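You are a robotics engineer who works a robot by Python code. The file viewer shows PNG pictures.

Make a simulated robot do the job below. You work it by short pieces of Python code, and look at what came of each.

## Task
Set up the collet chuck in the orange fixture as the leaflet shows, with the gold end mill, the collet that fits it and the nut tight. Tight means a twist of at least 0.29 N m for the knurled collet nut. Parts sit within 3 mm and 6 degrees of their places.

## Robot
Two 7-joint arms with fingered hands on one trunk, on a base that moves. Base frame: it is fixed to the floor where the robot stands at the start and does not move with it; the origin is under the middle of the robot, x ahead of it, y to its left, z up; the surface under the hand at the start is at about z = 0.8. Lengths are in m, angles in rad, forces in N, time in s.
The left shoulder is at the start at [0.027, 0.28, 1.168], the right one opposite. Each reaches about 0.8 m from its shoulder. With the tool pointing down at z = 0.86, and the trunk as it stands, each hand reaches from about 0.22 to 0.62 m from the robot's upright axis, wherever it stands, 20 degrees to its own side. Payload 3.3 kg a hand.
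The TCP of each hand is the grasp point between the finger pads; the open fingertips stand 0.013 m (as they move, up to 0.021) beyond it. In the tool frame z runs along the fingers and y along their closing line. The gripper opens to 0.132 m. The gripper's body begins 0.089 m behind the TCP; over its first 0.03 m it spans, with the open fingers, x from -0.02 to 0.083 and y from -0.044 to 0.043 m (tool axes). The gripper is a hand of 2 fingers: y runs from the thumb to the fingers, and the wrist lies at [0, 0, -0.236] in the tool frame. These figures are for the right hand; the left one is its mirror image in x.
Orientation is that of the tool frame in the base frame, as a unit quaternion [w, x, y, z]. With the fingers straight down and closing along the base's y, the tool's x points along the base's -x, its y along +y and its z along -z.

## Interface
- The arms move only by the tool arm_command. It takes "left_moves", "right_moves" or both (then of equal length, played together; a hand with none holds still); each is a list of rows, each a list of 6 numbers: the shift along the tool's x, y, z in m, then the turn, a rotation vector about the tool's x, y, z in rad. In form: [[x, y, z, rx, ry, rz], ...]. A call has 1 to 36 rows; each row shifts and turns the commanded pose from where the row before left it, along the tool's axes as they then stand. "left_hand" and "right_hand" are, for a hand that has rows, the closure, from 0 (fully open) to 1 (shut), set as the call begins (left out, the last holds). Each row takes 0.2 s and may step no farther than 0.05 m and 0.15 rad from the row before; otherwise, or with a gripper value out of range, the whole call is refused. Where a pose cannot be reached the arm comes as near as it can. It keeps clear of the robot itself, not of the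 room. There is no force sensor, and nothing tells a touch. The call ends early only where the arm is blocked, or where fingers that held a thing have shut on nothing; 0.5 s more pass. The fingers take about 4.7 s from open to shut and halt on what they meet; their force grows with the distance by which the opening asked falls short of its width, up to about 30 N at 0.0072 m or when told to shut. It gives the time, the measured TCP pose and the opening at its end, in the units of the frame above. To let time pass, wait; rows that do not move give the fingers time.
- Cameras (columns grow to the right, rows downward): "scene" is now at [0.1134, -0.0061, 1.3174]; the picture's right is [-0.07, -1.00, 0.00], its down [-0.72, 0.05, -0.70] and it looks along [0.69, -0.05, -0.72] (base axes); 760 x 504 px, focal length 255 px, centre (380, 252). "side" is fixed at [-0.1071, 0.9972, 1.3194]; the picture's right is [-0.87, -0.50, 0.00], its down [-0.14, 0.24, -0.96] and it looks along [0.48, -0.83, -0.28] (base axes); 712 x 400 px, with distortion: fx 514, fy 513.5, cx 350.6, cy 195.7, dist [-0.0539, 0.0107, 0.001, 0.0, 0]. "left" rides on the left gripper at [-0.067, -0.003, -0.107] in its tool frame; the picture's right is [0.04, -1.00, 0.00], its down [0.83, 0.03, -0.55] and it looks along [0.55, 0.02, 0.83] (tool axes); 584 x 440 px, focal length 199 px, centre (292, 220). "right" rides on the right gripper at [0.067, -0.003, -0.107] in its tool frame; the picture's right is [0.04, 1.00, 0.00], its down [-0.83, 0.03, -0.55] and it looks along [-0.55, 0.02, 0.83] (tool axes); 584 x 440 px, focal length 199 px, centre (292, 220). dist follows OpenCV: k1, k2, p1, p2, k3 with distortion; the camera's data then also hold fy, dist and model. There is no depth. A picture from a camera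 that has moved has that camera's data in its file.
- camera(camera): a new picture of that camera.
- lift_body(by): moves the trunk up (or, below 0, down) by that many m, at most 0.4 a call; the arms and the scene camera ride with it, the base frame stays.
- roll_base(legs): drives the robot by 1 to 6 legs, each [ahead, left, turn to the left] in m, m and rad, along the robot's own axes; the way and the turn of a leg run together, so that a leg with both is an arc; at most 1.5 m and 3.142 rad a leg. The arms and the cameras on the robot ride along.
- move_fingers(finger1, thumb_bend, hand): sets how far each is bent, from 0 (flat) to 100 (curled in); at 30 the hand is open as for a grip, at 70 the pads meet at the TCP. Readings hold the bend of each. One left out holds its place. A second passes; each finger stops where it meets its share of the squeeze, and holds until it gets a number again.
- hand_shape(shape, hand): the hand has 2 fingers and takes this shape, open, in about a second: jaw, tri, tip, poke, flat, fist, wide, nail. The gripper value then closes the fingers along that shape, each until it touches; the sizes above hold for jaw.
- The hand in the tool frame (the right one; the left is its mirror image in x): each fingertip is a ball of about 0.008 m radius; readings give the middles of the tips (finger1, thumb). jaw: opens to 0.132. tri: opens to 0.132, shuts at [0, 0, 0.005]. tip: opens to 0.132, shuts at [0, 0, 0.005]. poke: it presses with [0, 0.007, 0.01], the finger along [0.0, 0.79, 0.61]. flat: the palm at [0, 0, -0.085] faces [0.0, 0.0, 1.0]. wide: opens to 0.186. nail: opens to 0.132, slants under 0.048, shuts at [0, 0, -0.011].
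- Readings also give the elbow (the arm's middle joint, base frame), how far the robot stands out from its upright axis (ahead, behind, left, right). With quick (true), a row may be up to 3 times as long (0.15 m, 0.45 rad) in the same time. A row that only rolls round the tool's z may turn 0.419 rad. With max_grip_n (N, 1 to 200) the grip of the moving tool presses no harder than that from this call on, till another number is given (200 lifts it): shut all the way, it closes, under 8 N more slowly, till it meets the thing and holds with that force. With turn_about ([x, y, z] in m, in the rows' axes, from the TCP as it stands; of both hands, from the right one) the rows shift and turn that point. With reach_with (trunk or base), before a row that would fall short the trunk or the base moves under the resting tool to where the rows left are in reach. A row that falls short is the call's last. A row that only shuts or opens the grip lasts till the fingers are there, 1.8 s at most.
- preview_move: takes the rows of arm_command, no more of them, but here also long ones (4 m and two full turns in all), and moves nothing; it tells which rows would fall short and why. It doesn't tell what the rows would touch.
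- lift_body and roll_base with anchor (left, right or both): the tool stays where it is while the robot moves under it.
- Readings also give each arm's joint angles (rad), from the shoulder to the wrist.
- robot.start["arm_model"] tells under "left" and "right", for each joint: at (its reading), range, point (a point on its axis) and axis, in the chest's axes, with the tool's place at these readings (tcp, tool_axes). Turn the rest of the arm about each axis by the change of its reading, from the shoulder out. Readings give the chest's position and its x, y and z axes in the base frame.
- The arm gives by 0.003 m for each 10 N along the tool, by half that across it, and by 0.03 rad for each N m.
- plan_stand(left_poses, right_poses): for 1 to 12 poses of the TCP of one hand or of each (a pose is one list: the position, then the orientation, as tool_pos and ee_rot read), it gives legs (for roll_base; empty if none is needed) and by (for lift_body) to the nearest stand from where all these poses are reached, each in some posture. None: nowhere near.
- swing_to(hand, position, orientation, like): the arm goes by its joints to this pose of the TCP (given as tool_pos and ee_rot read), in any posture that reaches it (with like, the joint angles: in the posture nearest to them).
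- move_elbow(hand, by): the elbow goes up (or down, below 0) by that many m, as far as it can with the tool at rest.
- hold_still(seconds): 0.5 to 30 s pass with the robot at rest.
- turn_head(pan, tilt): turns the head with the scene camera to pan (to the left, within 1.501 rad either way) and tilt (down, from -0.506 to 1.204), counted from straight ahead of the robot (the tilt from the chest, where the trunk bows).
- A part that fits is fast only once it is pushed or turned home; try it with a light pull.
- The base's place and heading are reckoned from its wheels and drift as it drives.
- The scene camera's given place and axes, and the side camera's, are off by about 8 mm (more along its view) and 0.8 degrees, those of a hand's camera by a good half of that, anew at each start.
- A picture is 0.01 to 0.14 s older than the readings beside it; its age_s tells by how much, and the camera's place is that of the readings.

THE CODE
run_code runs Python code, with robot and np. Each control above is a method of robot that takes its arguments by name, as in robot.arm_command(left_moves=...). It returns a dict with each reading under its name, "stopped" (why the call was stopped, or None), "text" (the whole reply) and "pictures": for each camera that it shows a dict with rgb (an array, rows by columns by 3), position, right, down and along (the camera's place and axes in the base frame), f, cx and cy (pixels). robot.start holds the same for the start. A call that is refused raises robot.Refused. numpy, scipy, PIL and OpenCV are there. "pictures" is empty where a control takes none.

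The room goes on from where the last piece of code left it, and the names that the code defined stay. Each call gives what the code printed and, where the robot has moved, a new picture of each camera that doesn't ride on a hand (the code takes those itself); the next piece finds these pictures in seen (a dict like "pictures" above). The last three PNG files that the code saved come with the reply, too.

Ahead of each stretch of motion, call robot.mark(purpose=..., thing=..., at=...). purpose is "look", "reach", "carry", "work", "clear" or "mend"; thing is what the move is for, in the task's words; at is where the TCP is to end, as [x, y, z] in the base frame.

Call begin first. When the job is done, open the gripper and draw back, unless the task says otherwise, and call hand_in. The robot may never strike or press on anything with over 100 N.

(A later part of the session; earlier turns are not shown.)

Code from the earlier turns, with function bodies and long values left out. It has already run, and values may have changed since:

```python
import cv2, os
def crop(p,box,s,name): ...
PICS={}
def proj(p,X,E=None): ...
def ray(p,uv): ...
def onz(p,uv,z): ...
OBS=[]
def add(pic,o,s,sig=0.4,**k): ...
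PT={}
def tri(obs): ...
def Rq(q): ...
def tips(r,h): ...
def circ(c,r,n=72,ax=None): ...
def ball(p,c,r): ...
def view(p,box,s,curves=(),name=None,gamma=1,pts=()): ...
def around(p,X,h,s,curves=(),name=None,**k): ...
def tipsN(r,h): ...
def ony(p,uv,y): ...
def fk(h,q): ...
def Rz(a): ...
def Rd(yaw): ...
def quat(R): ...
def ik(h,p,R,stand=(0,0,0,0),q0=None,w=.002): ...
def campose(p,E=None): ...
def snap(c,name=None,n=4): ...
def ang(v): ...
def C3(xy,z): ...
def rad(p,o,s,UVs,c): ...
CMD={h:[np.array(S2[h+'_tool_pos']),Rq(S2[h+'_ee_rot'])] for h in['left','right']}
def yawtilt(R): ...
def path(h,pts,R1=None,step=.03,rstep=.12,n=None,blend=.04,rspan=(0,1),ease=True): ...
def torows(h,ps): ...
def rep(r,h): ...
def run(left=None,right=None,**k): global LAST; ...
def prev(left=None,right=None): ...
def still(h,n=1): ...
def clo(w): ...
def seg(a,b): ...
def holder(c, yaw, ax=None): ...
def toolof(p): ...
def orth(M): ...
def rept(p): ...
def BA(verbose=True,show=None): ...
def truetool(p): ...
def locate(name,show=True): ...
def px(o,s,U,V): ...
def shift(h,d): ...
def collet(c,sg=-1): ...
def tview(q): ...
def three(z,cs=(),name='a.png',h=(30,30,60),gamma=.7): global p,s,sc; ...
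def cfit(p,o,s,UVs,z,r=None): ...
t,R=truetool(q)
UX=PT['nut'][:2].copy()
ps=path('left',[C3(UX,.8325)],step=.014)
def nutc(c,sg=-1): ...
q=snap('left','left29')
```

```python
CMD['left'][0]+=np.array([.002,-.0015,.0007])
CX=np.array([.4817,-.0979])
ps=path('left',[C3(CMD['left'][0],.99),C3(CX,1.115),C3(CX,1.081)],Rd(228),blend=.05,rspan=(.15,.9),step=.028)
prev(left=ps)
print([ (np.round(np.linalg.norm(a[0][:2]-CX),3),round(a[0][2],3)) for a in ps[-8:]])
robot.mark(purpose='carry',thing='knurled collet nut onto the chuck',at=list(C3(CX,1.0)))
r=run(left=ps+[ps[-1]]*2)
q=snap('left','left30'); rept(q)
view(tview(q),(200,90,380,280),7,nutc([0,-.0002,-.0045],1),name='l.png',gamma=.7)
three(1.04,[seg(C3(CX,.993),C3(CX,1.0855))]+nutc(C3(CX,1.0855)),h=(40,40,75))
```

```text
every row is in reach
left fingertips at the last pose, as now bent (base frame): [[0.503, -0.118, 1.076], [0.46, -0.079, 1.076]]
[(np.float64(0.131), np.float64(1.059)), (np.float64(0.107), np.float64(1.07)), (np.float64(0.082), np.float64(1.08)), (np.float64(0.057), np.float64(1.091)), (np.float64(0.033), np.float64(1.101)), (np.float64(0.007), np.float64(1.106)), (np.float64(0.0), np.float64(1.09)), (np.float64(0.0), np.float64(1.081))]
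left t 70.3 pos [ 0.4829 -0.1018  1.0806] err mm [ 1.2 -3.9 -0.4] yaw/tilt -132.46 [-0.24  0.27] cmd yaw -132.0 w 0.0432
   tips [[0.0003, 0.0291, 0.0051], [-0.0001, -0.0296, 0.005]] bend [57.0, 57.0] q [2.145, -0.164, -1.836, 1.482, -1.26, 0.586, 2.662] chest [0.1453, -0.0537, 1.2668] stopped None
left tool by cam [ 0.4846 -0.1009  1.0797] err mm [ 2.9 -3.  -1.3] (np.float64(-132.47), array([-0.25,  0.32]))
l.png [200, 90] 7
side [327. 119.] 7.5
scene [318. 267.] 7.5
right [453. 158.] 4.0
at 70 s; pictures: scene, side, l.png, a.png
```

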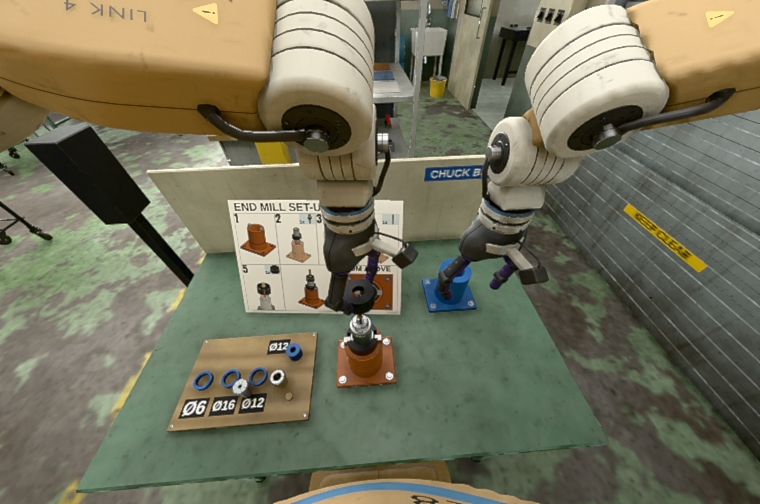

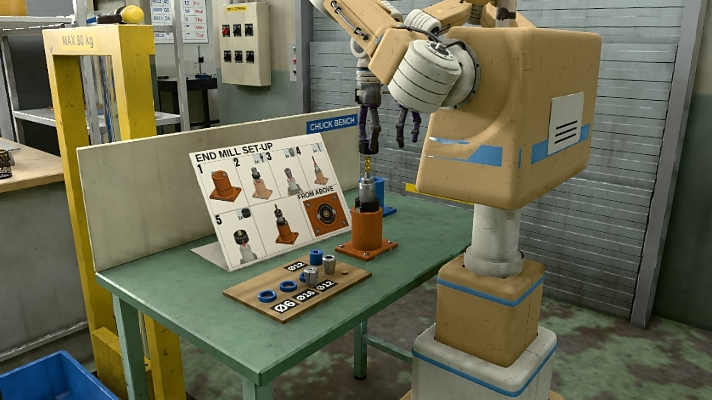

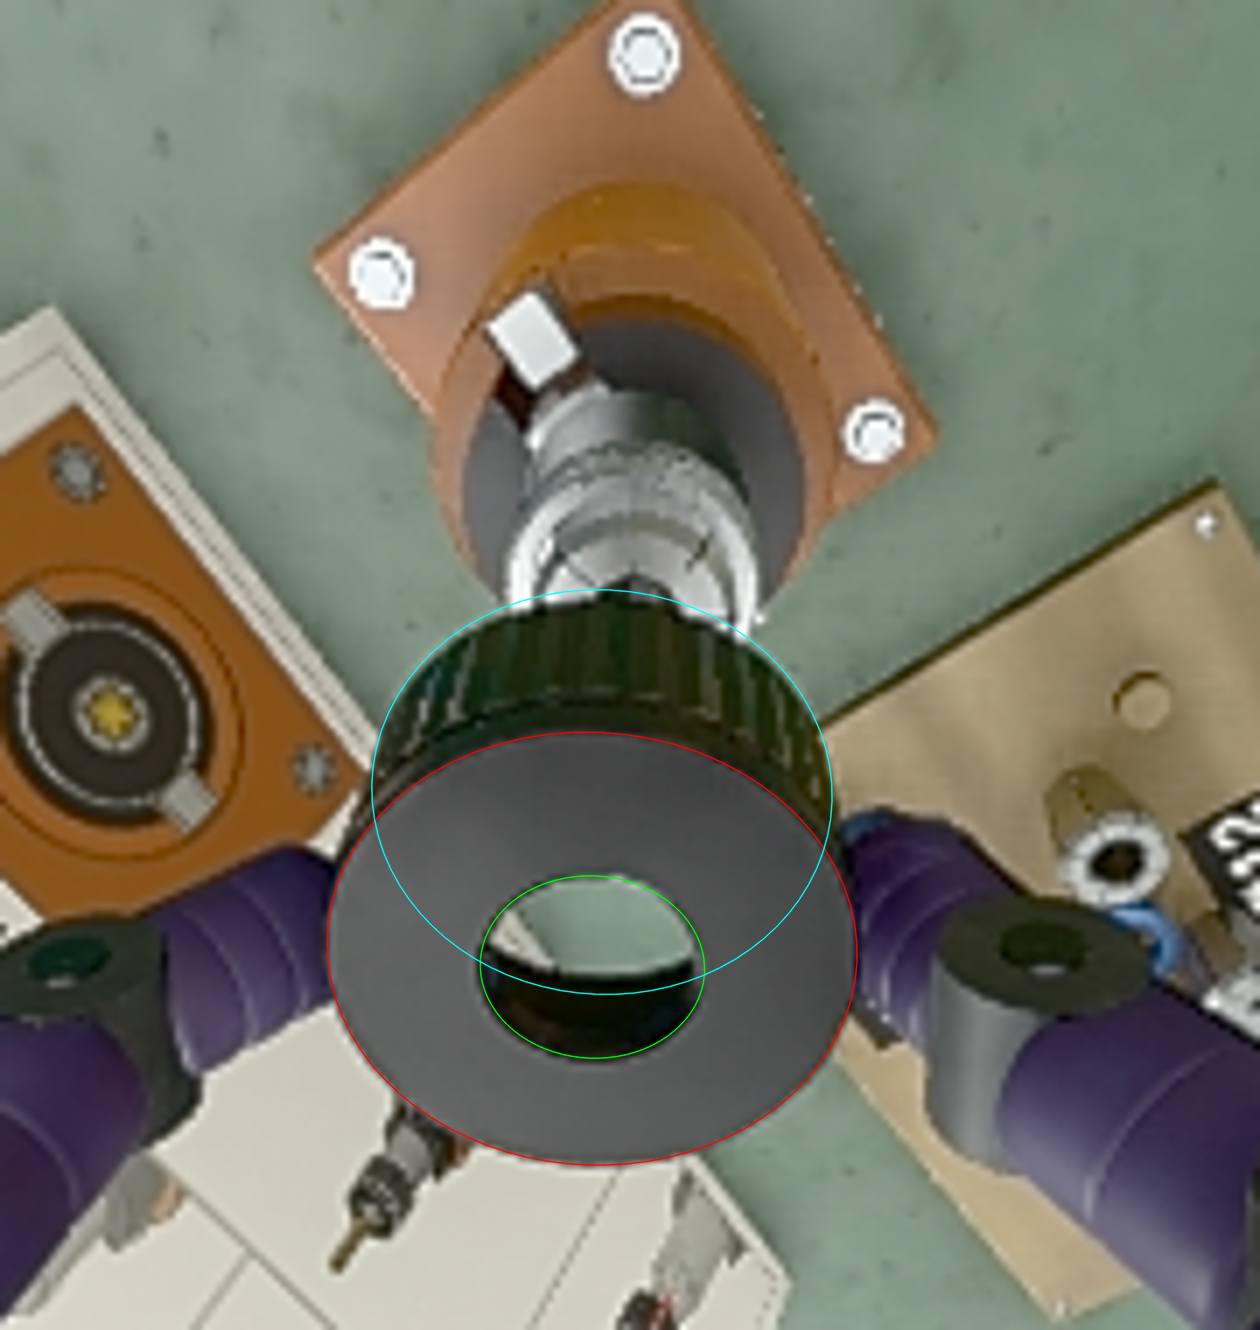

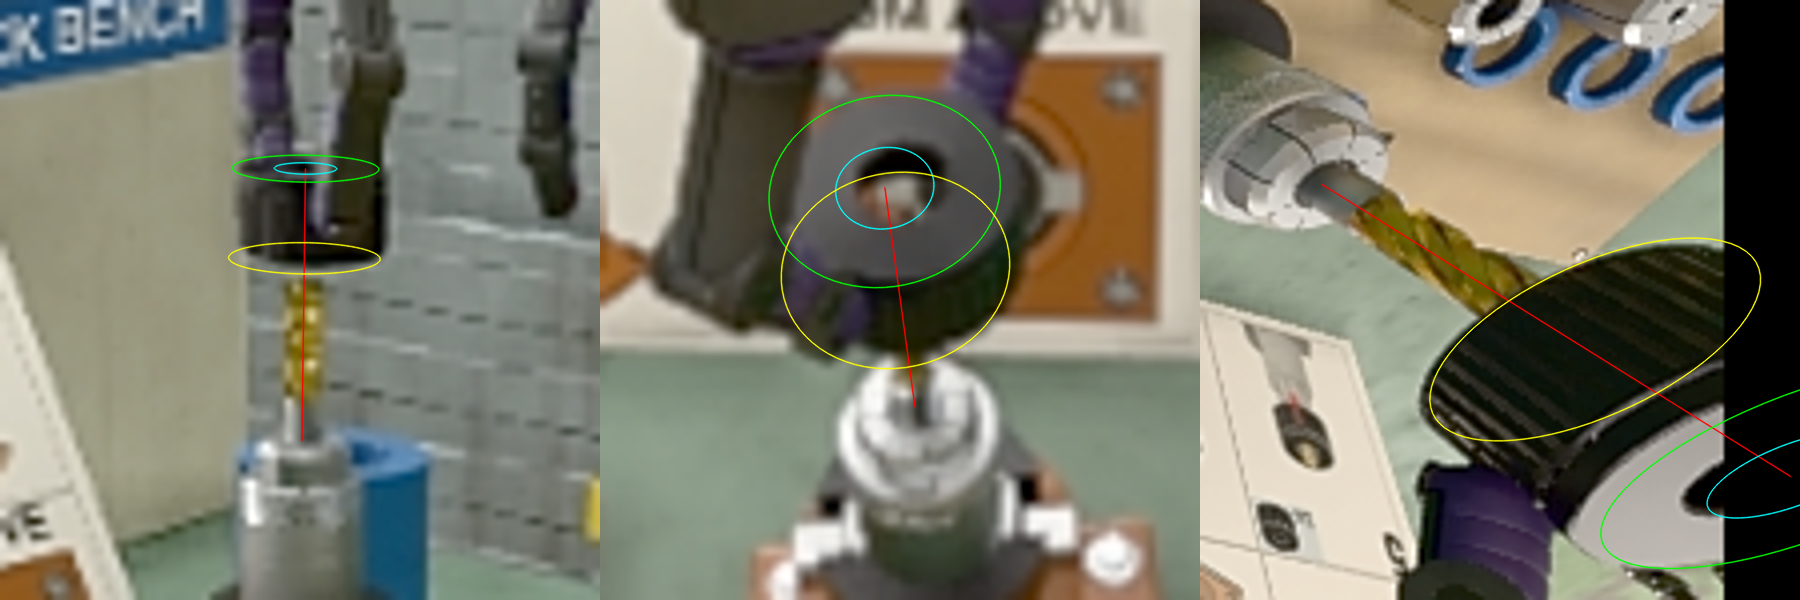

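```python
add('left30',(200,90),7,fNR=(644,55),fFR=(381,274),fNL=(874,430),kR=(533,340),bNR=(1207,523))
t,R=locate('left30'); print(1000*(t[:2]-CX))
def autoloc(name):
    p=PICS[name]; gimg=p['rgb'].astype(float)
    for n in['fNR','fFR','fNL','fFL']:
        u=proj(p,PT[n]); rr=np.linalg.norm(proj(p,circ(PT[n],.008))-u,axis=1).max()+3
        Y,X=np.mgrid[:gimg.shape[0],:gimg.shape[1]]; m=((X+.5-u[0])**2+(Y+.5-u[1])**2<rr*rr)&(gimg[...,2]>150)&(gimg[...,2]>.8*gimg[...,0])
        if m.sum()<20: continue
        hull=cv2.convexHull(np.c_[X[m],Y[m]].astype(np.float32)); M=cv2.moments(hull); exp=cv2.contourArea(proj(p,circ(PT[n],.008)).astype(np.float32))
        if .75<M['m00']/exp<1.1: OBS.append((name,n,np.array([M['m10'],M['m01']])/M['m00']+.5,.4))
        else: print('skip',n,round(M['m00']/exp,2))
    t,R=locate(name); print(' off axis mm',(1000*(t[:2]-CX)).round(1)); return t,R
g=CX+[-.001,.0013]
r=run(left=[(C3(g,z),Rd(228)) for z in(1.077,1.069,1.061,1.057,1.056)])
q=snap('left','left31'); rept(q); t,R=autoloc('left31')
view(q,(200,90,380,280),7,nutc(C3(CX,t[2]+.0045)),name='l.png',gamma=.7)
three(1.03,nutc(C3(CX,t[2]+.0045)),h=(40,40,75))
```

```text
left30 shift [-1.9 -1.4  0.1] [0.0006 0.0005 0.0001] res [-0.3 -0.7  0.2  0.5  0.3  0.2 -0.4 -0.6  0.5  0.3]
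 tool [ 0.4826 -0.1024  1.0798] (np.float64(-132.46), array([-0.29,  0.31]))
[ 0.8969 -4.4573]
left t 71.5 pos [ 0.4805 -0.0974  1.0561] err mm [-0.2 -0.8  0.1] yaw/tilt -132.46 [-0.24  0.27] cmd yaw -132.0 w 0.0432
   tips [[0.0003, 0.0291, 0.0051], [-0.0001, -0.0296, 0.005]] bend [57.0, 57.0] q [2.087, -0.148, -1.841, 1.536, -1.241, 0.513, 2.698] chest [0.1453, -0.0537, 1.2668] stopped None
left tool by cam [ 0.4808 -0.0974  1.0567] err mm [ 0.1 -0.8  0.7] (np.float64(-132.47), array([-0.28,  0.28]))
left31 shift [-0.9 -0.1 -0.1] [ 0.0003  0.0003 -0.0002] res [-0.  -0.1  0.1  0.5  0.2 -0.7]
 tool [ 0.4798 -0.0975  1.0566] (np.float64(-132.45), array([-0.3 ,  0.28]))
 off axis mm [-1.9  0.4]
l.png [200, 90] 7
side [327. 123.] 7.5
scene [319. 270.] 7.5
right [442. 151.] 4.0
at 72 s; pictures: scene, side, l.png, a.png
```

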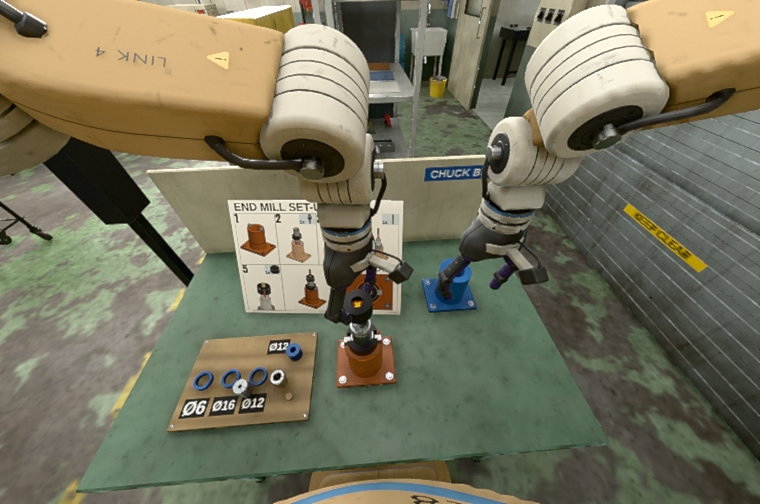

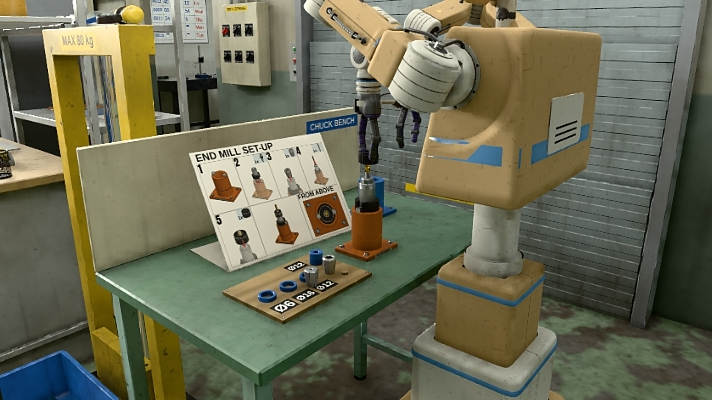

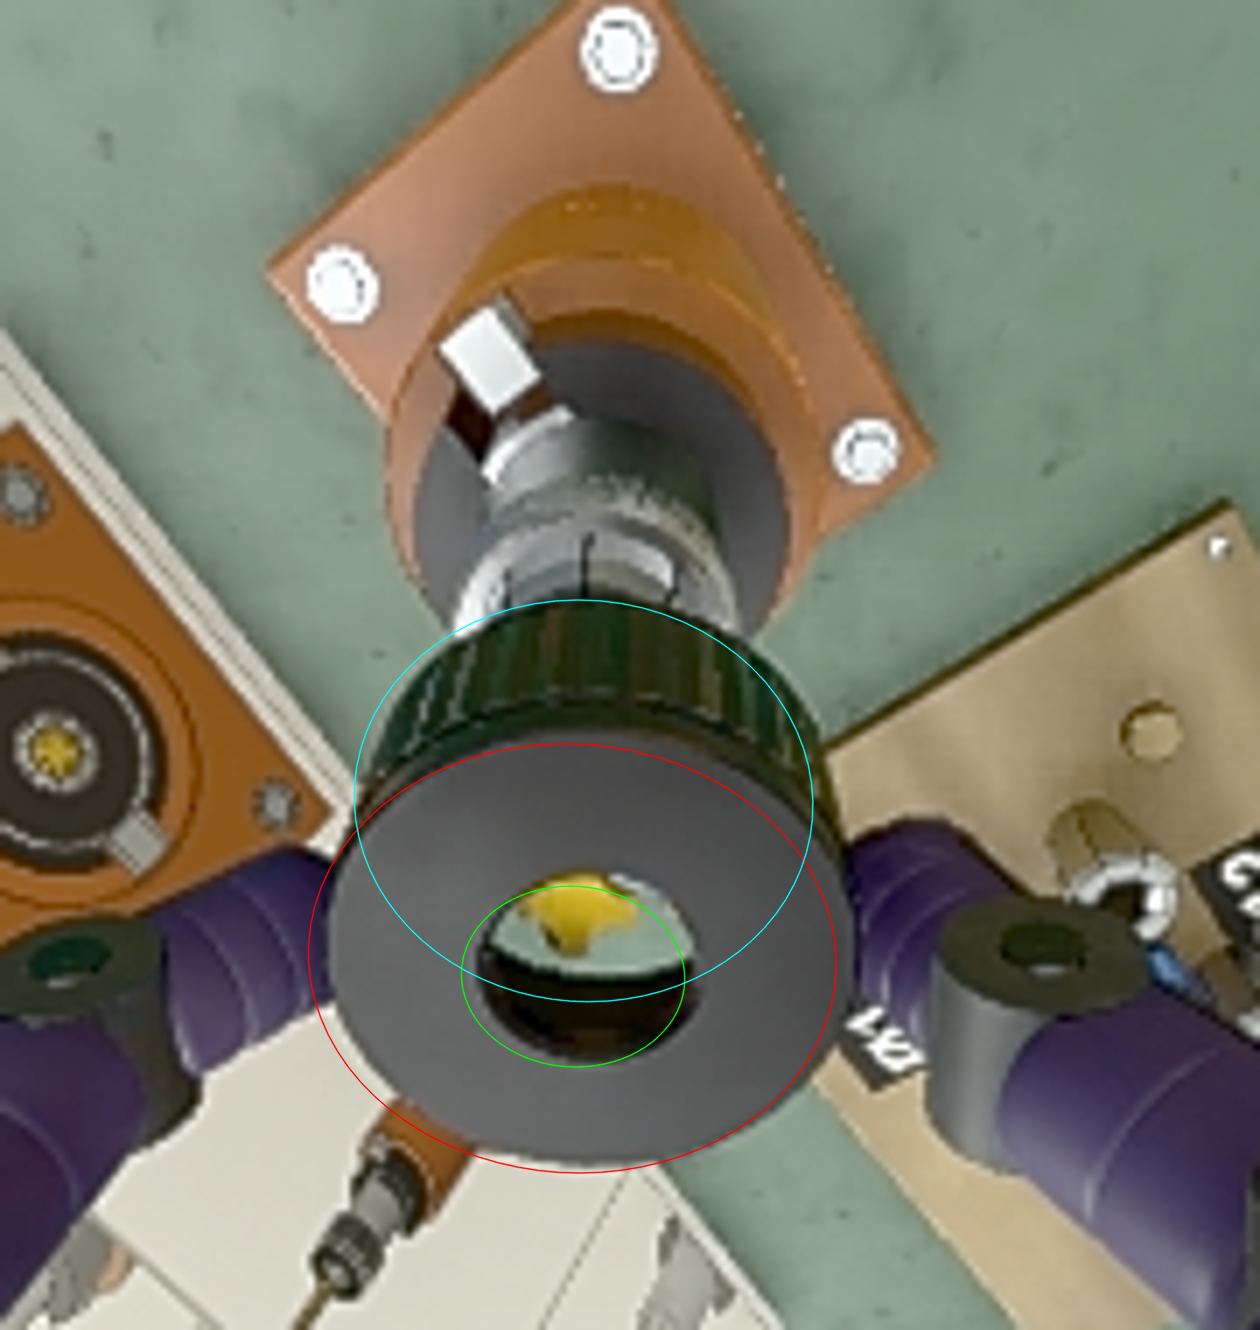

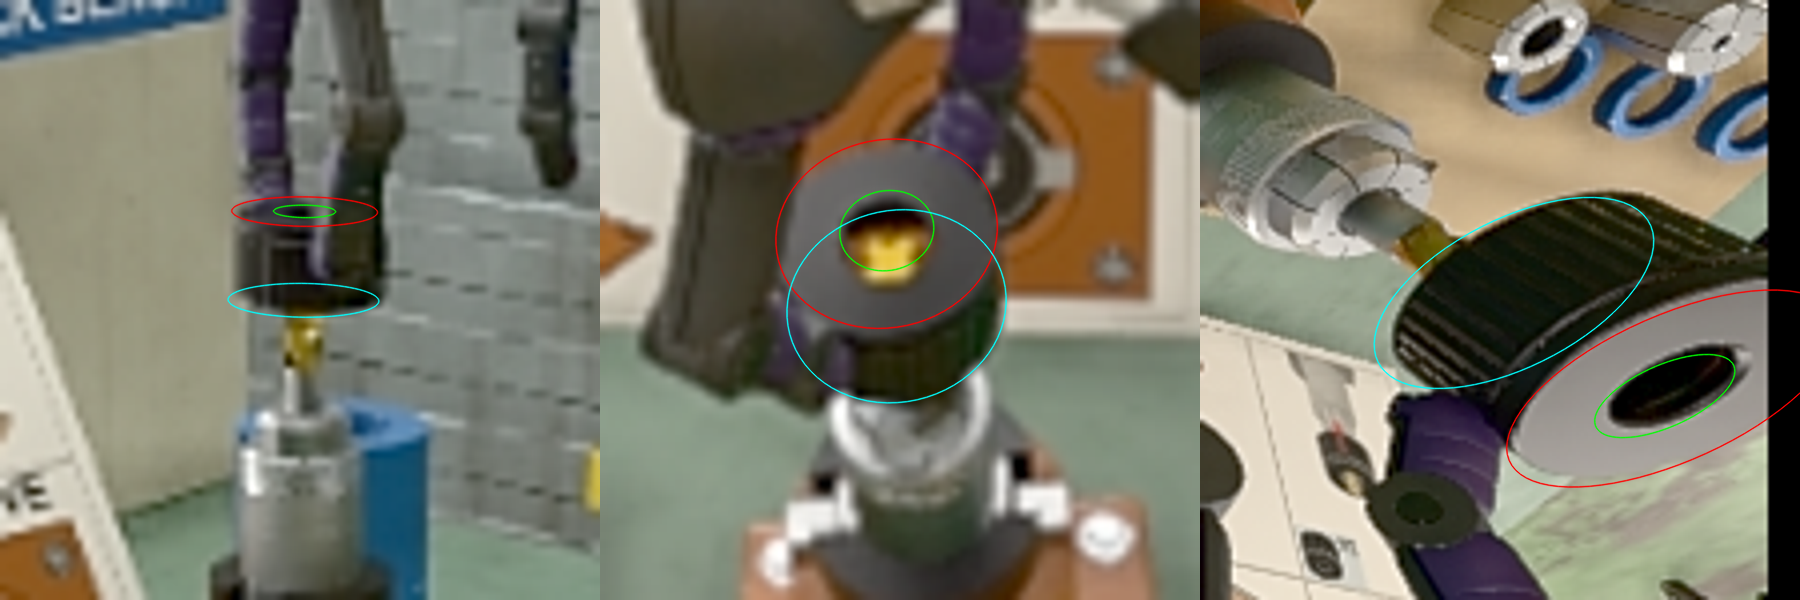

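```python
g=g+[.0017,-.0006]
r=run(left=[(C3(g,z),Rd(228)) for z in(1.054,1.049,1.042,1.033,1.024,1.016,1.011,1.009)])
q=snap('left','left32'); rept(q); t,R=autoloc('left32')
view(q,(200,90,380,280),7,nutc(C3(CX,t[2]+.0045)),name='l.png',gamma=.7)
three(1.0,nutc(C3(CX,t[2]+.0045))+[circ(C3(CX,.9813),.0195)],h=(30,30,50))
```

```text
left t 73.4 pos [ 0.4823 -0.0992  1.0098] err mm [-0.1 -2.   0.8] yaw/tilt -132.46 [-0.24  0.27] cmd yaw -132.0 w 0.0432
   tips [[0.0003, 0.0291, 0.0051], [-0.0001, -0.0296, 0.005]] bend [57.0, 57.0] q [1.99, -0.171, -1.913, 1.532, -1.175, 0.419, 2.716] chest [0.1454, -0.0537, 1.2673] stopped None
left tool by cam [ 0.4837 -0.0991  1.0087] err mm [ 1.3 -1.9 -0.3] (np.float64(-132.51), array([-0.21,  0.36]))
skip fNL 0.7
left32 shift [-1.2 -0.9 -0. ] [ 0.0005  0.0002 -0.0001] res [-0.2 -0.7  0.3  0.4]
 tool [ 0.4824 -0.1     1.0087] (np.float64(-132.5), array([-0.23,  0.34]))
 off axis mm [ 0.7 -2.1]
l.png [200, 90] 7
side [337. 145.] 10.0
scene [330. 289.] 10.0
right [438. 158.] 6.0
at 73 s; pictures: scene, side, l.png, a.png
```

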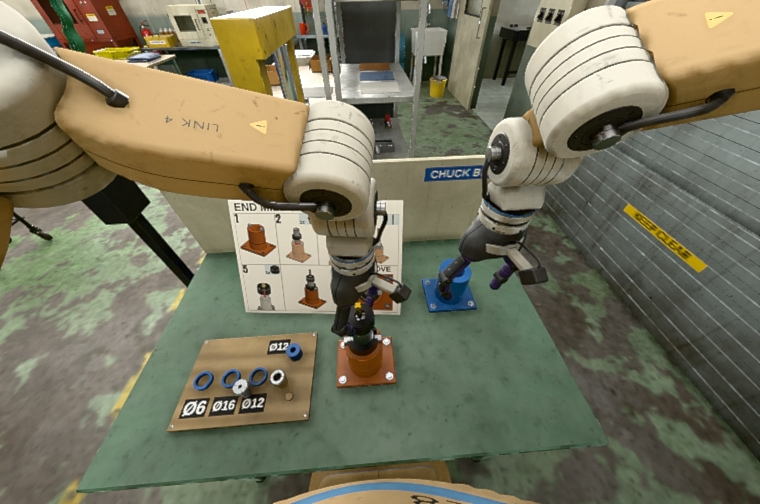

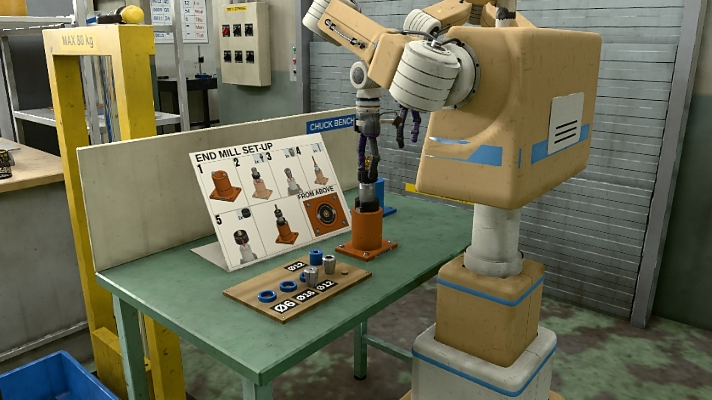

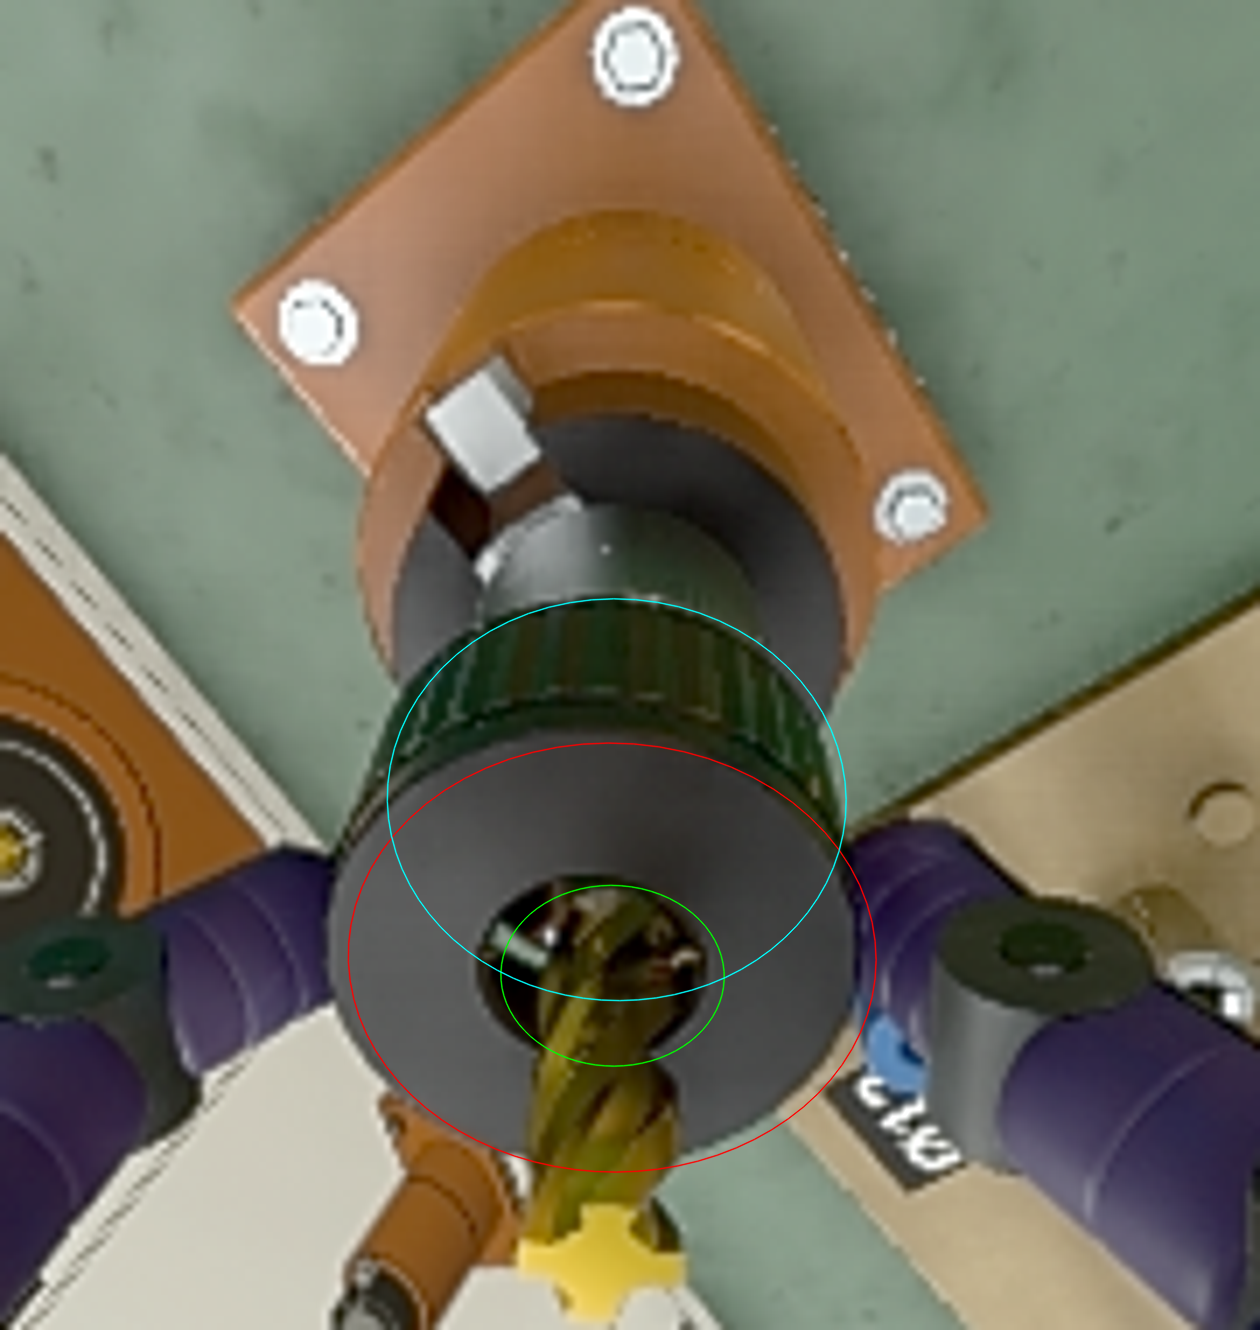

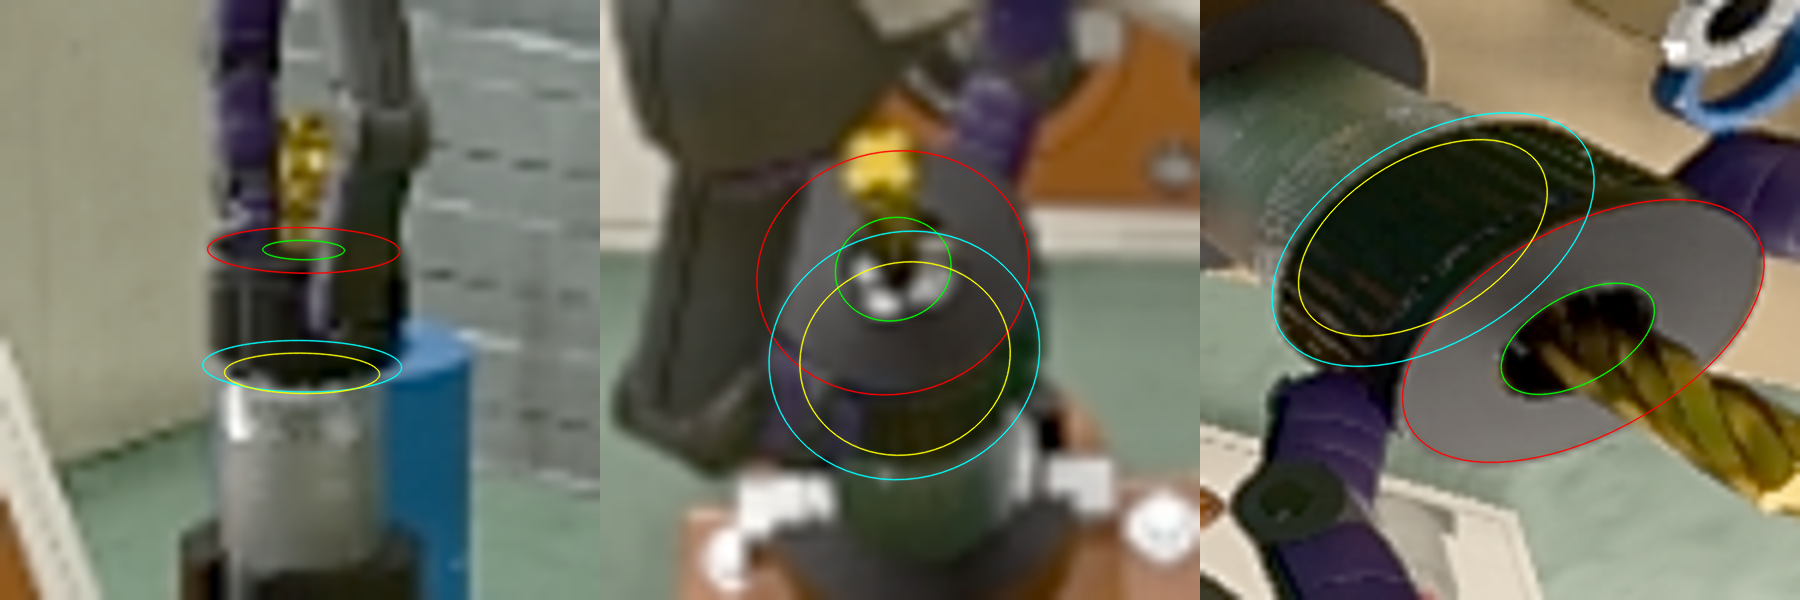

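```python
g=g+[-.0003,.0008]
r=run(left=[(C3(g,z),Rd(228)) for z in(1.0085,1.007,1.005,1.003,1.001)])
def check(name,zoff=.0045):
    global q,t,R
    q=snap('left',name); rept(q); t,R=autoloc(name)
    view(q,(190,90,390,310),6,nutc(C3(CX,t[2]+zoff)),name='l.png',gamma=.7)
    three(.995,nutc(C3(CX,t[2]+zoff)),h=(30,30,50))
check('left33')
```

```text
left t 74.6 pos [ 0.481  -0.0969  1.002 ] err mm [-1.1 -0.5  1. ] yaw/tilt -132.46 [-0.24  0.27] cmd yaw -132.0 w 0.0432
   tips [[0.0003, 0.0291, 0.0051], [-0.0001, -0.0296, 0.005]] bend [57.0, 57.0] q [1.97, -0.168, -1.918, 1.543, -1.169, 0.398, 2.721] chest [0.1454, -0.0538, 1.2672] stopped None
left tool by cam [ 0.4826 -0.097   1.0012] err mm [ 0.5 -0.6  0.2] (np.float64(-132.42), array([-0.27,  0.33]))
skip fNL 0.73
left33 shift [-0.7 -1.3  0.1] [ 0.0005 -0.0002 -0.    ] res [ 0.2 -0.3 -0.3  0.1]
 tool [ 0.4819 -0.0983  1.0013] (np.float64(-132.42), array([-0.29,  0.3 ]))
 off axis mm [ 0.2 -0.4]
l.png [190, 90] 6
side [337. 147.] 10.0
scene [330. 291.] 10.0
right [434. 155.] 6.0
at 75 s; pictures: scene, side, l.png, a.png
```

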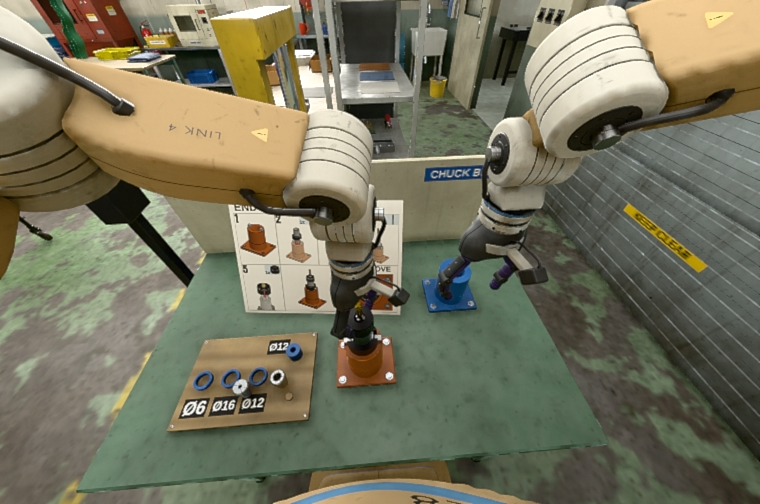

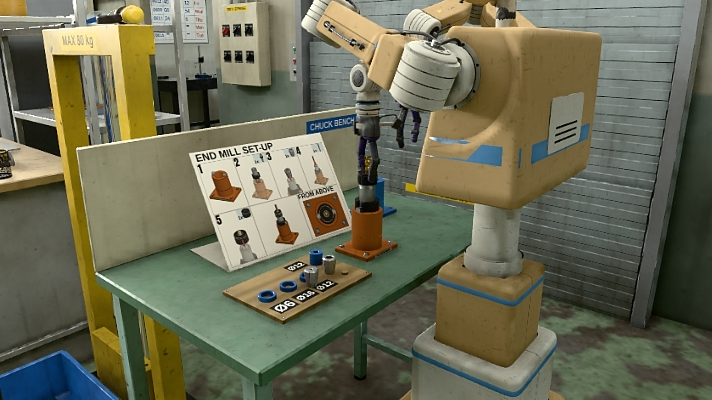

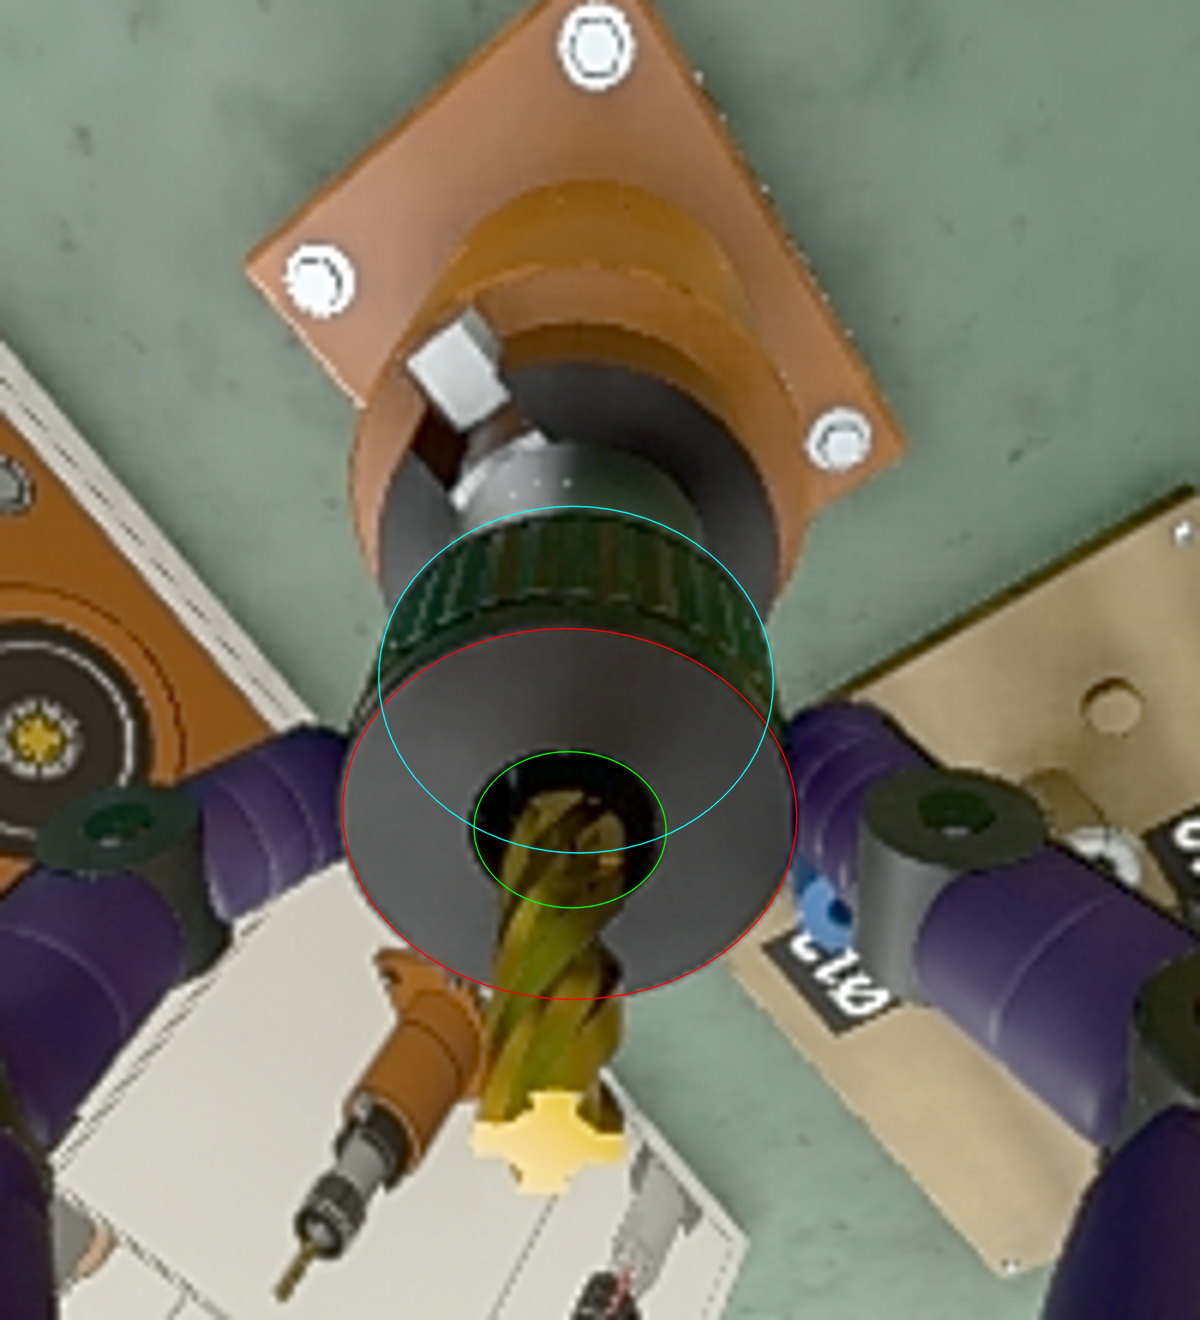

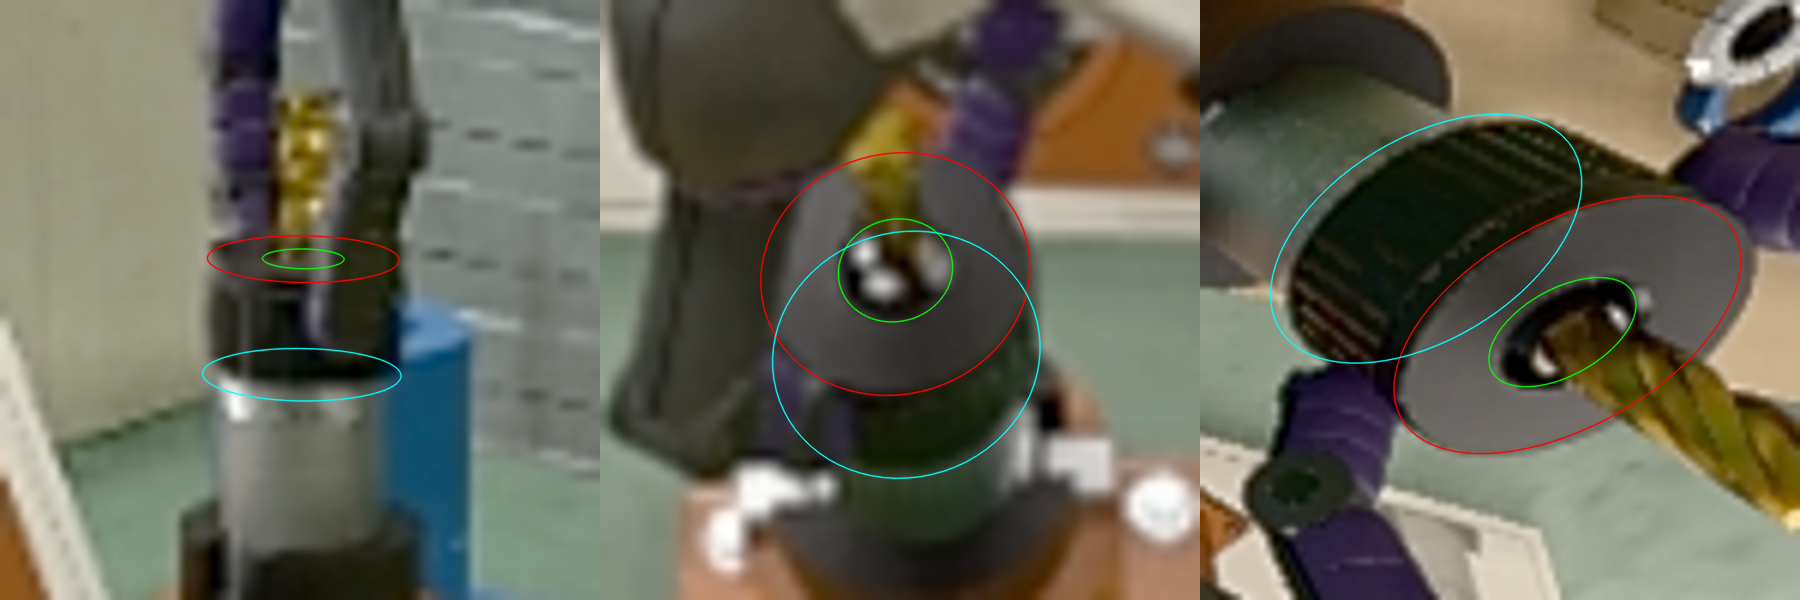

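```python
r=run(left=[(C3(g,z),Rd(228)) for z in(.9995,.998,.9965)])
check('left34')
```

```text
left t 75.4 pos [ 0.4825 -0.0975  0.999 ] err mm [ 0.4 -1.1  2.5] yaw/tilt -132.35 [-0.2   0.16] cmd yaw -132.0 w 0.0428
   tips [[-0.0003, 0.0299, 0.0049], [0.0, -0.0284, 0.0051]] bend [57.0, 57.0] q [1.963, -0.162, -1.92, 1.55, -1.164, 0.384, 2.724] chest [0.1453, -0.0542, 1.2673] stopped None
left tool by cam [ 0.4841 -0.0975  0.9984] err mm [ 2.  -1.1  1.9] (np.float64(-132.36), array([-0.07,  0.04]))
skip fNL 0.75
left34 shift [-2.   0.1 -0.1] [0.0005 0.0005 0.0002] res [ 0.  -0.2  0.4 -0.1]
 tool [ 0.4821 -0.0974  0.9983] (np.float64(-132.35), array([-0.11,  0.04]))
 off axis mm [0.4 0.5]
l.png [190, 90] 6
side [337. 147.] 10.0
scene [330. 291.] 10.0
right [434. 155.] 6.0
at 75 s; pictures: scene, side, l.png, a.png
```

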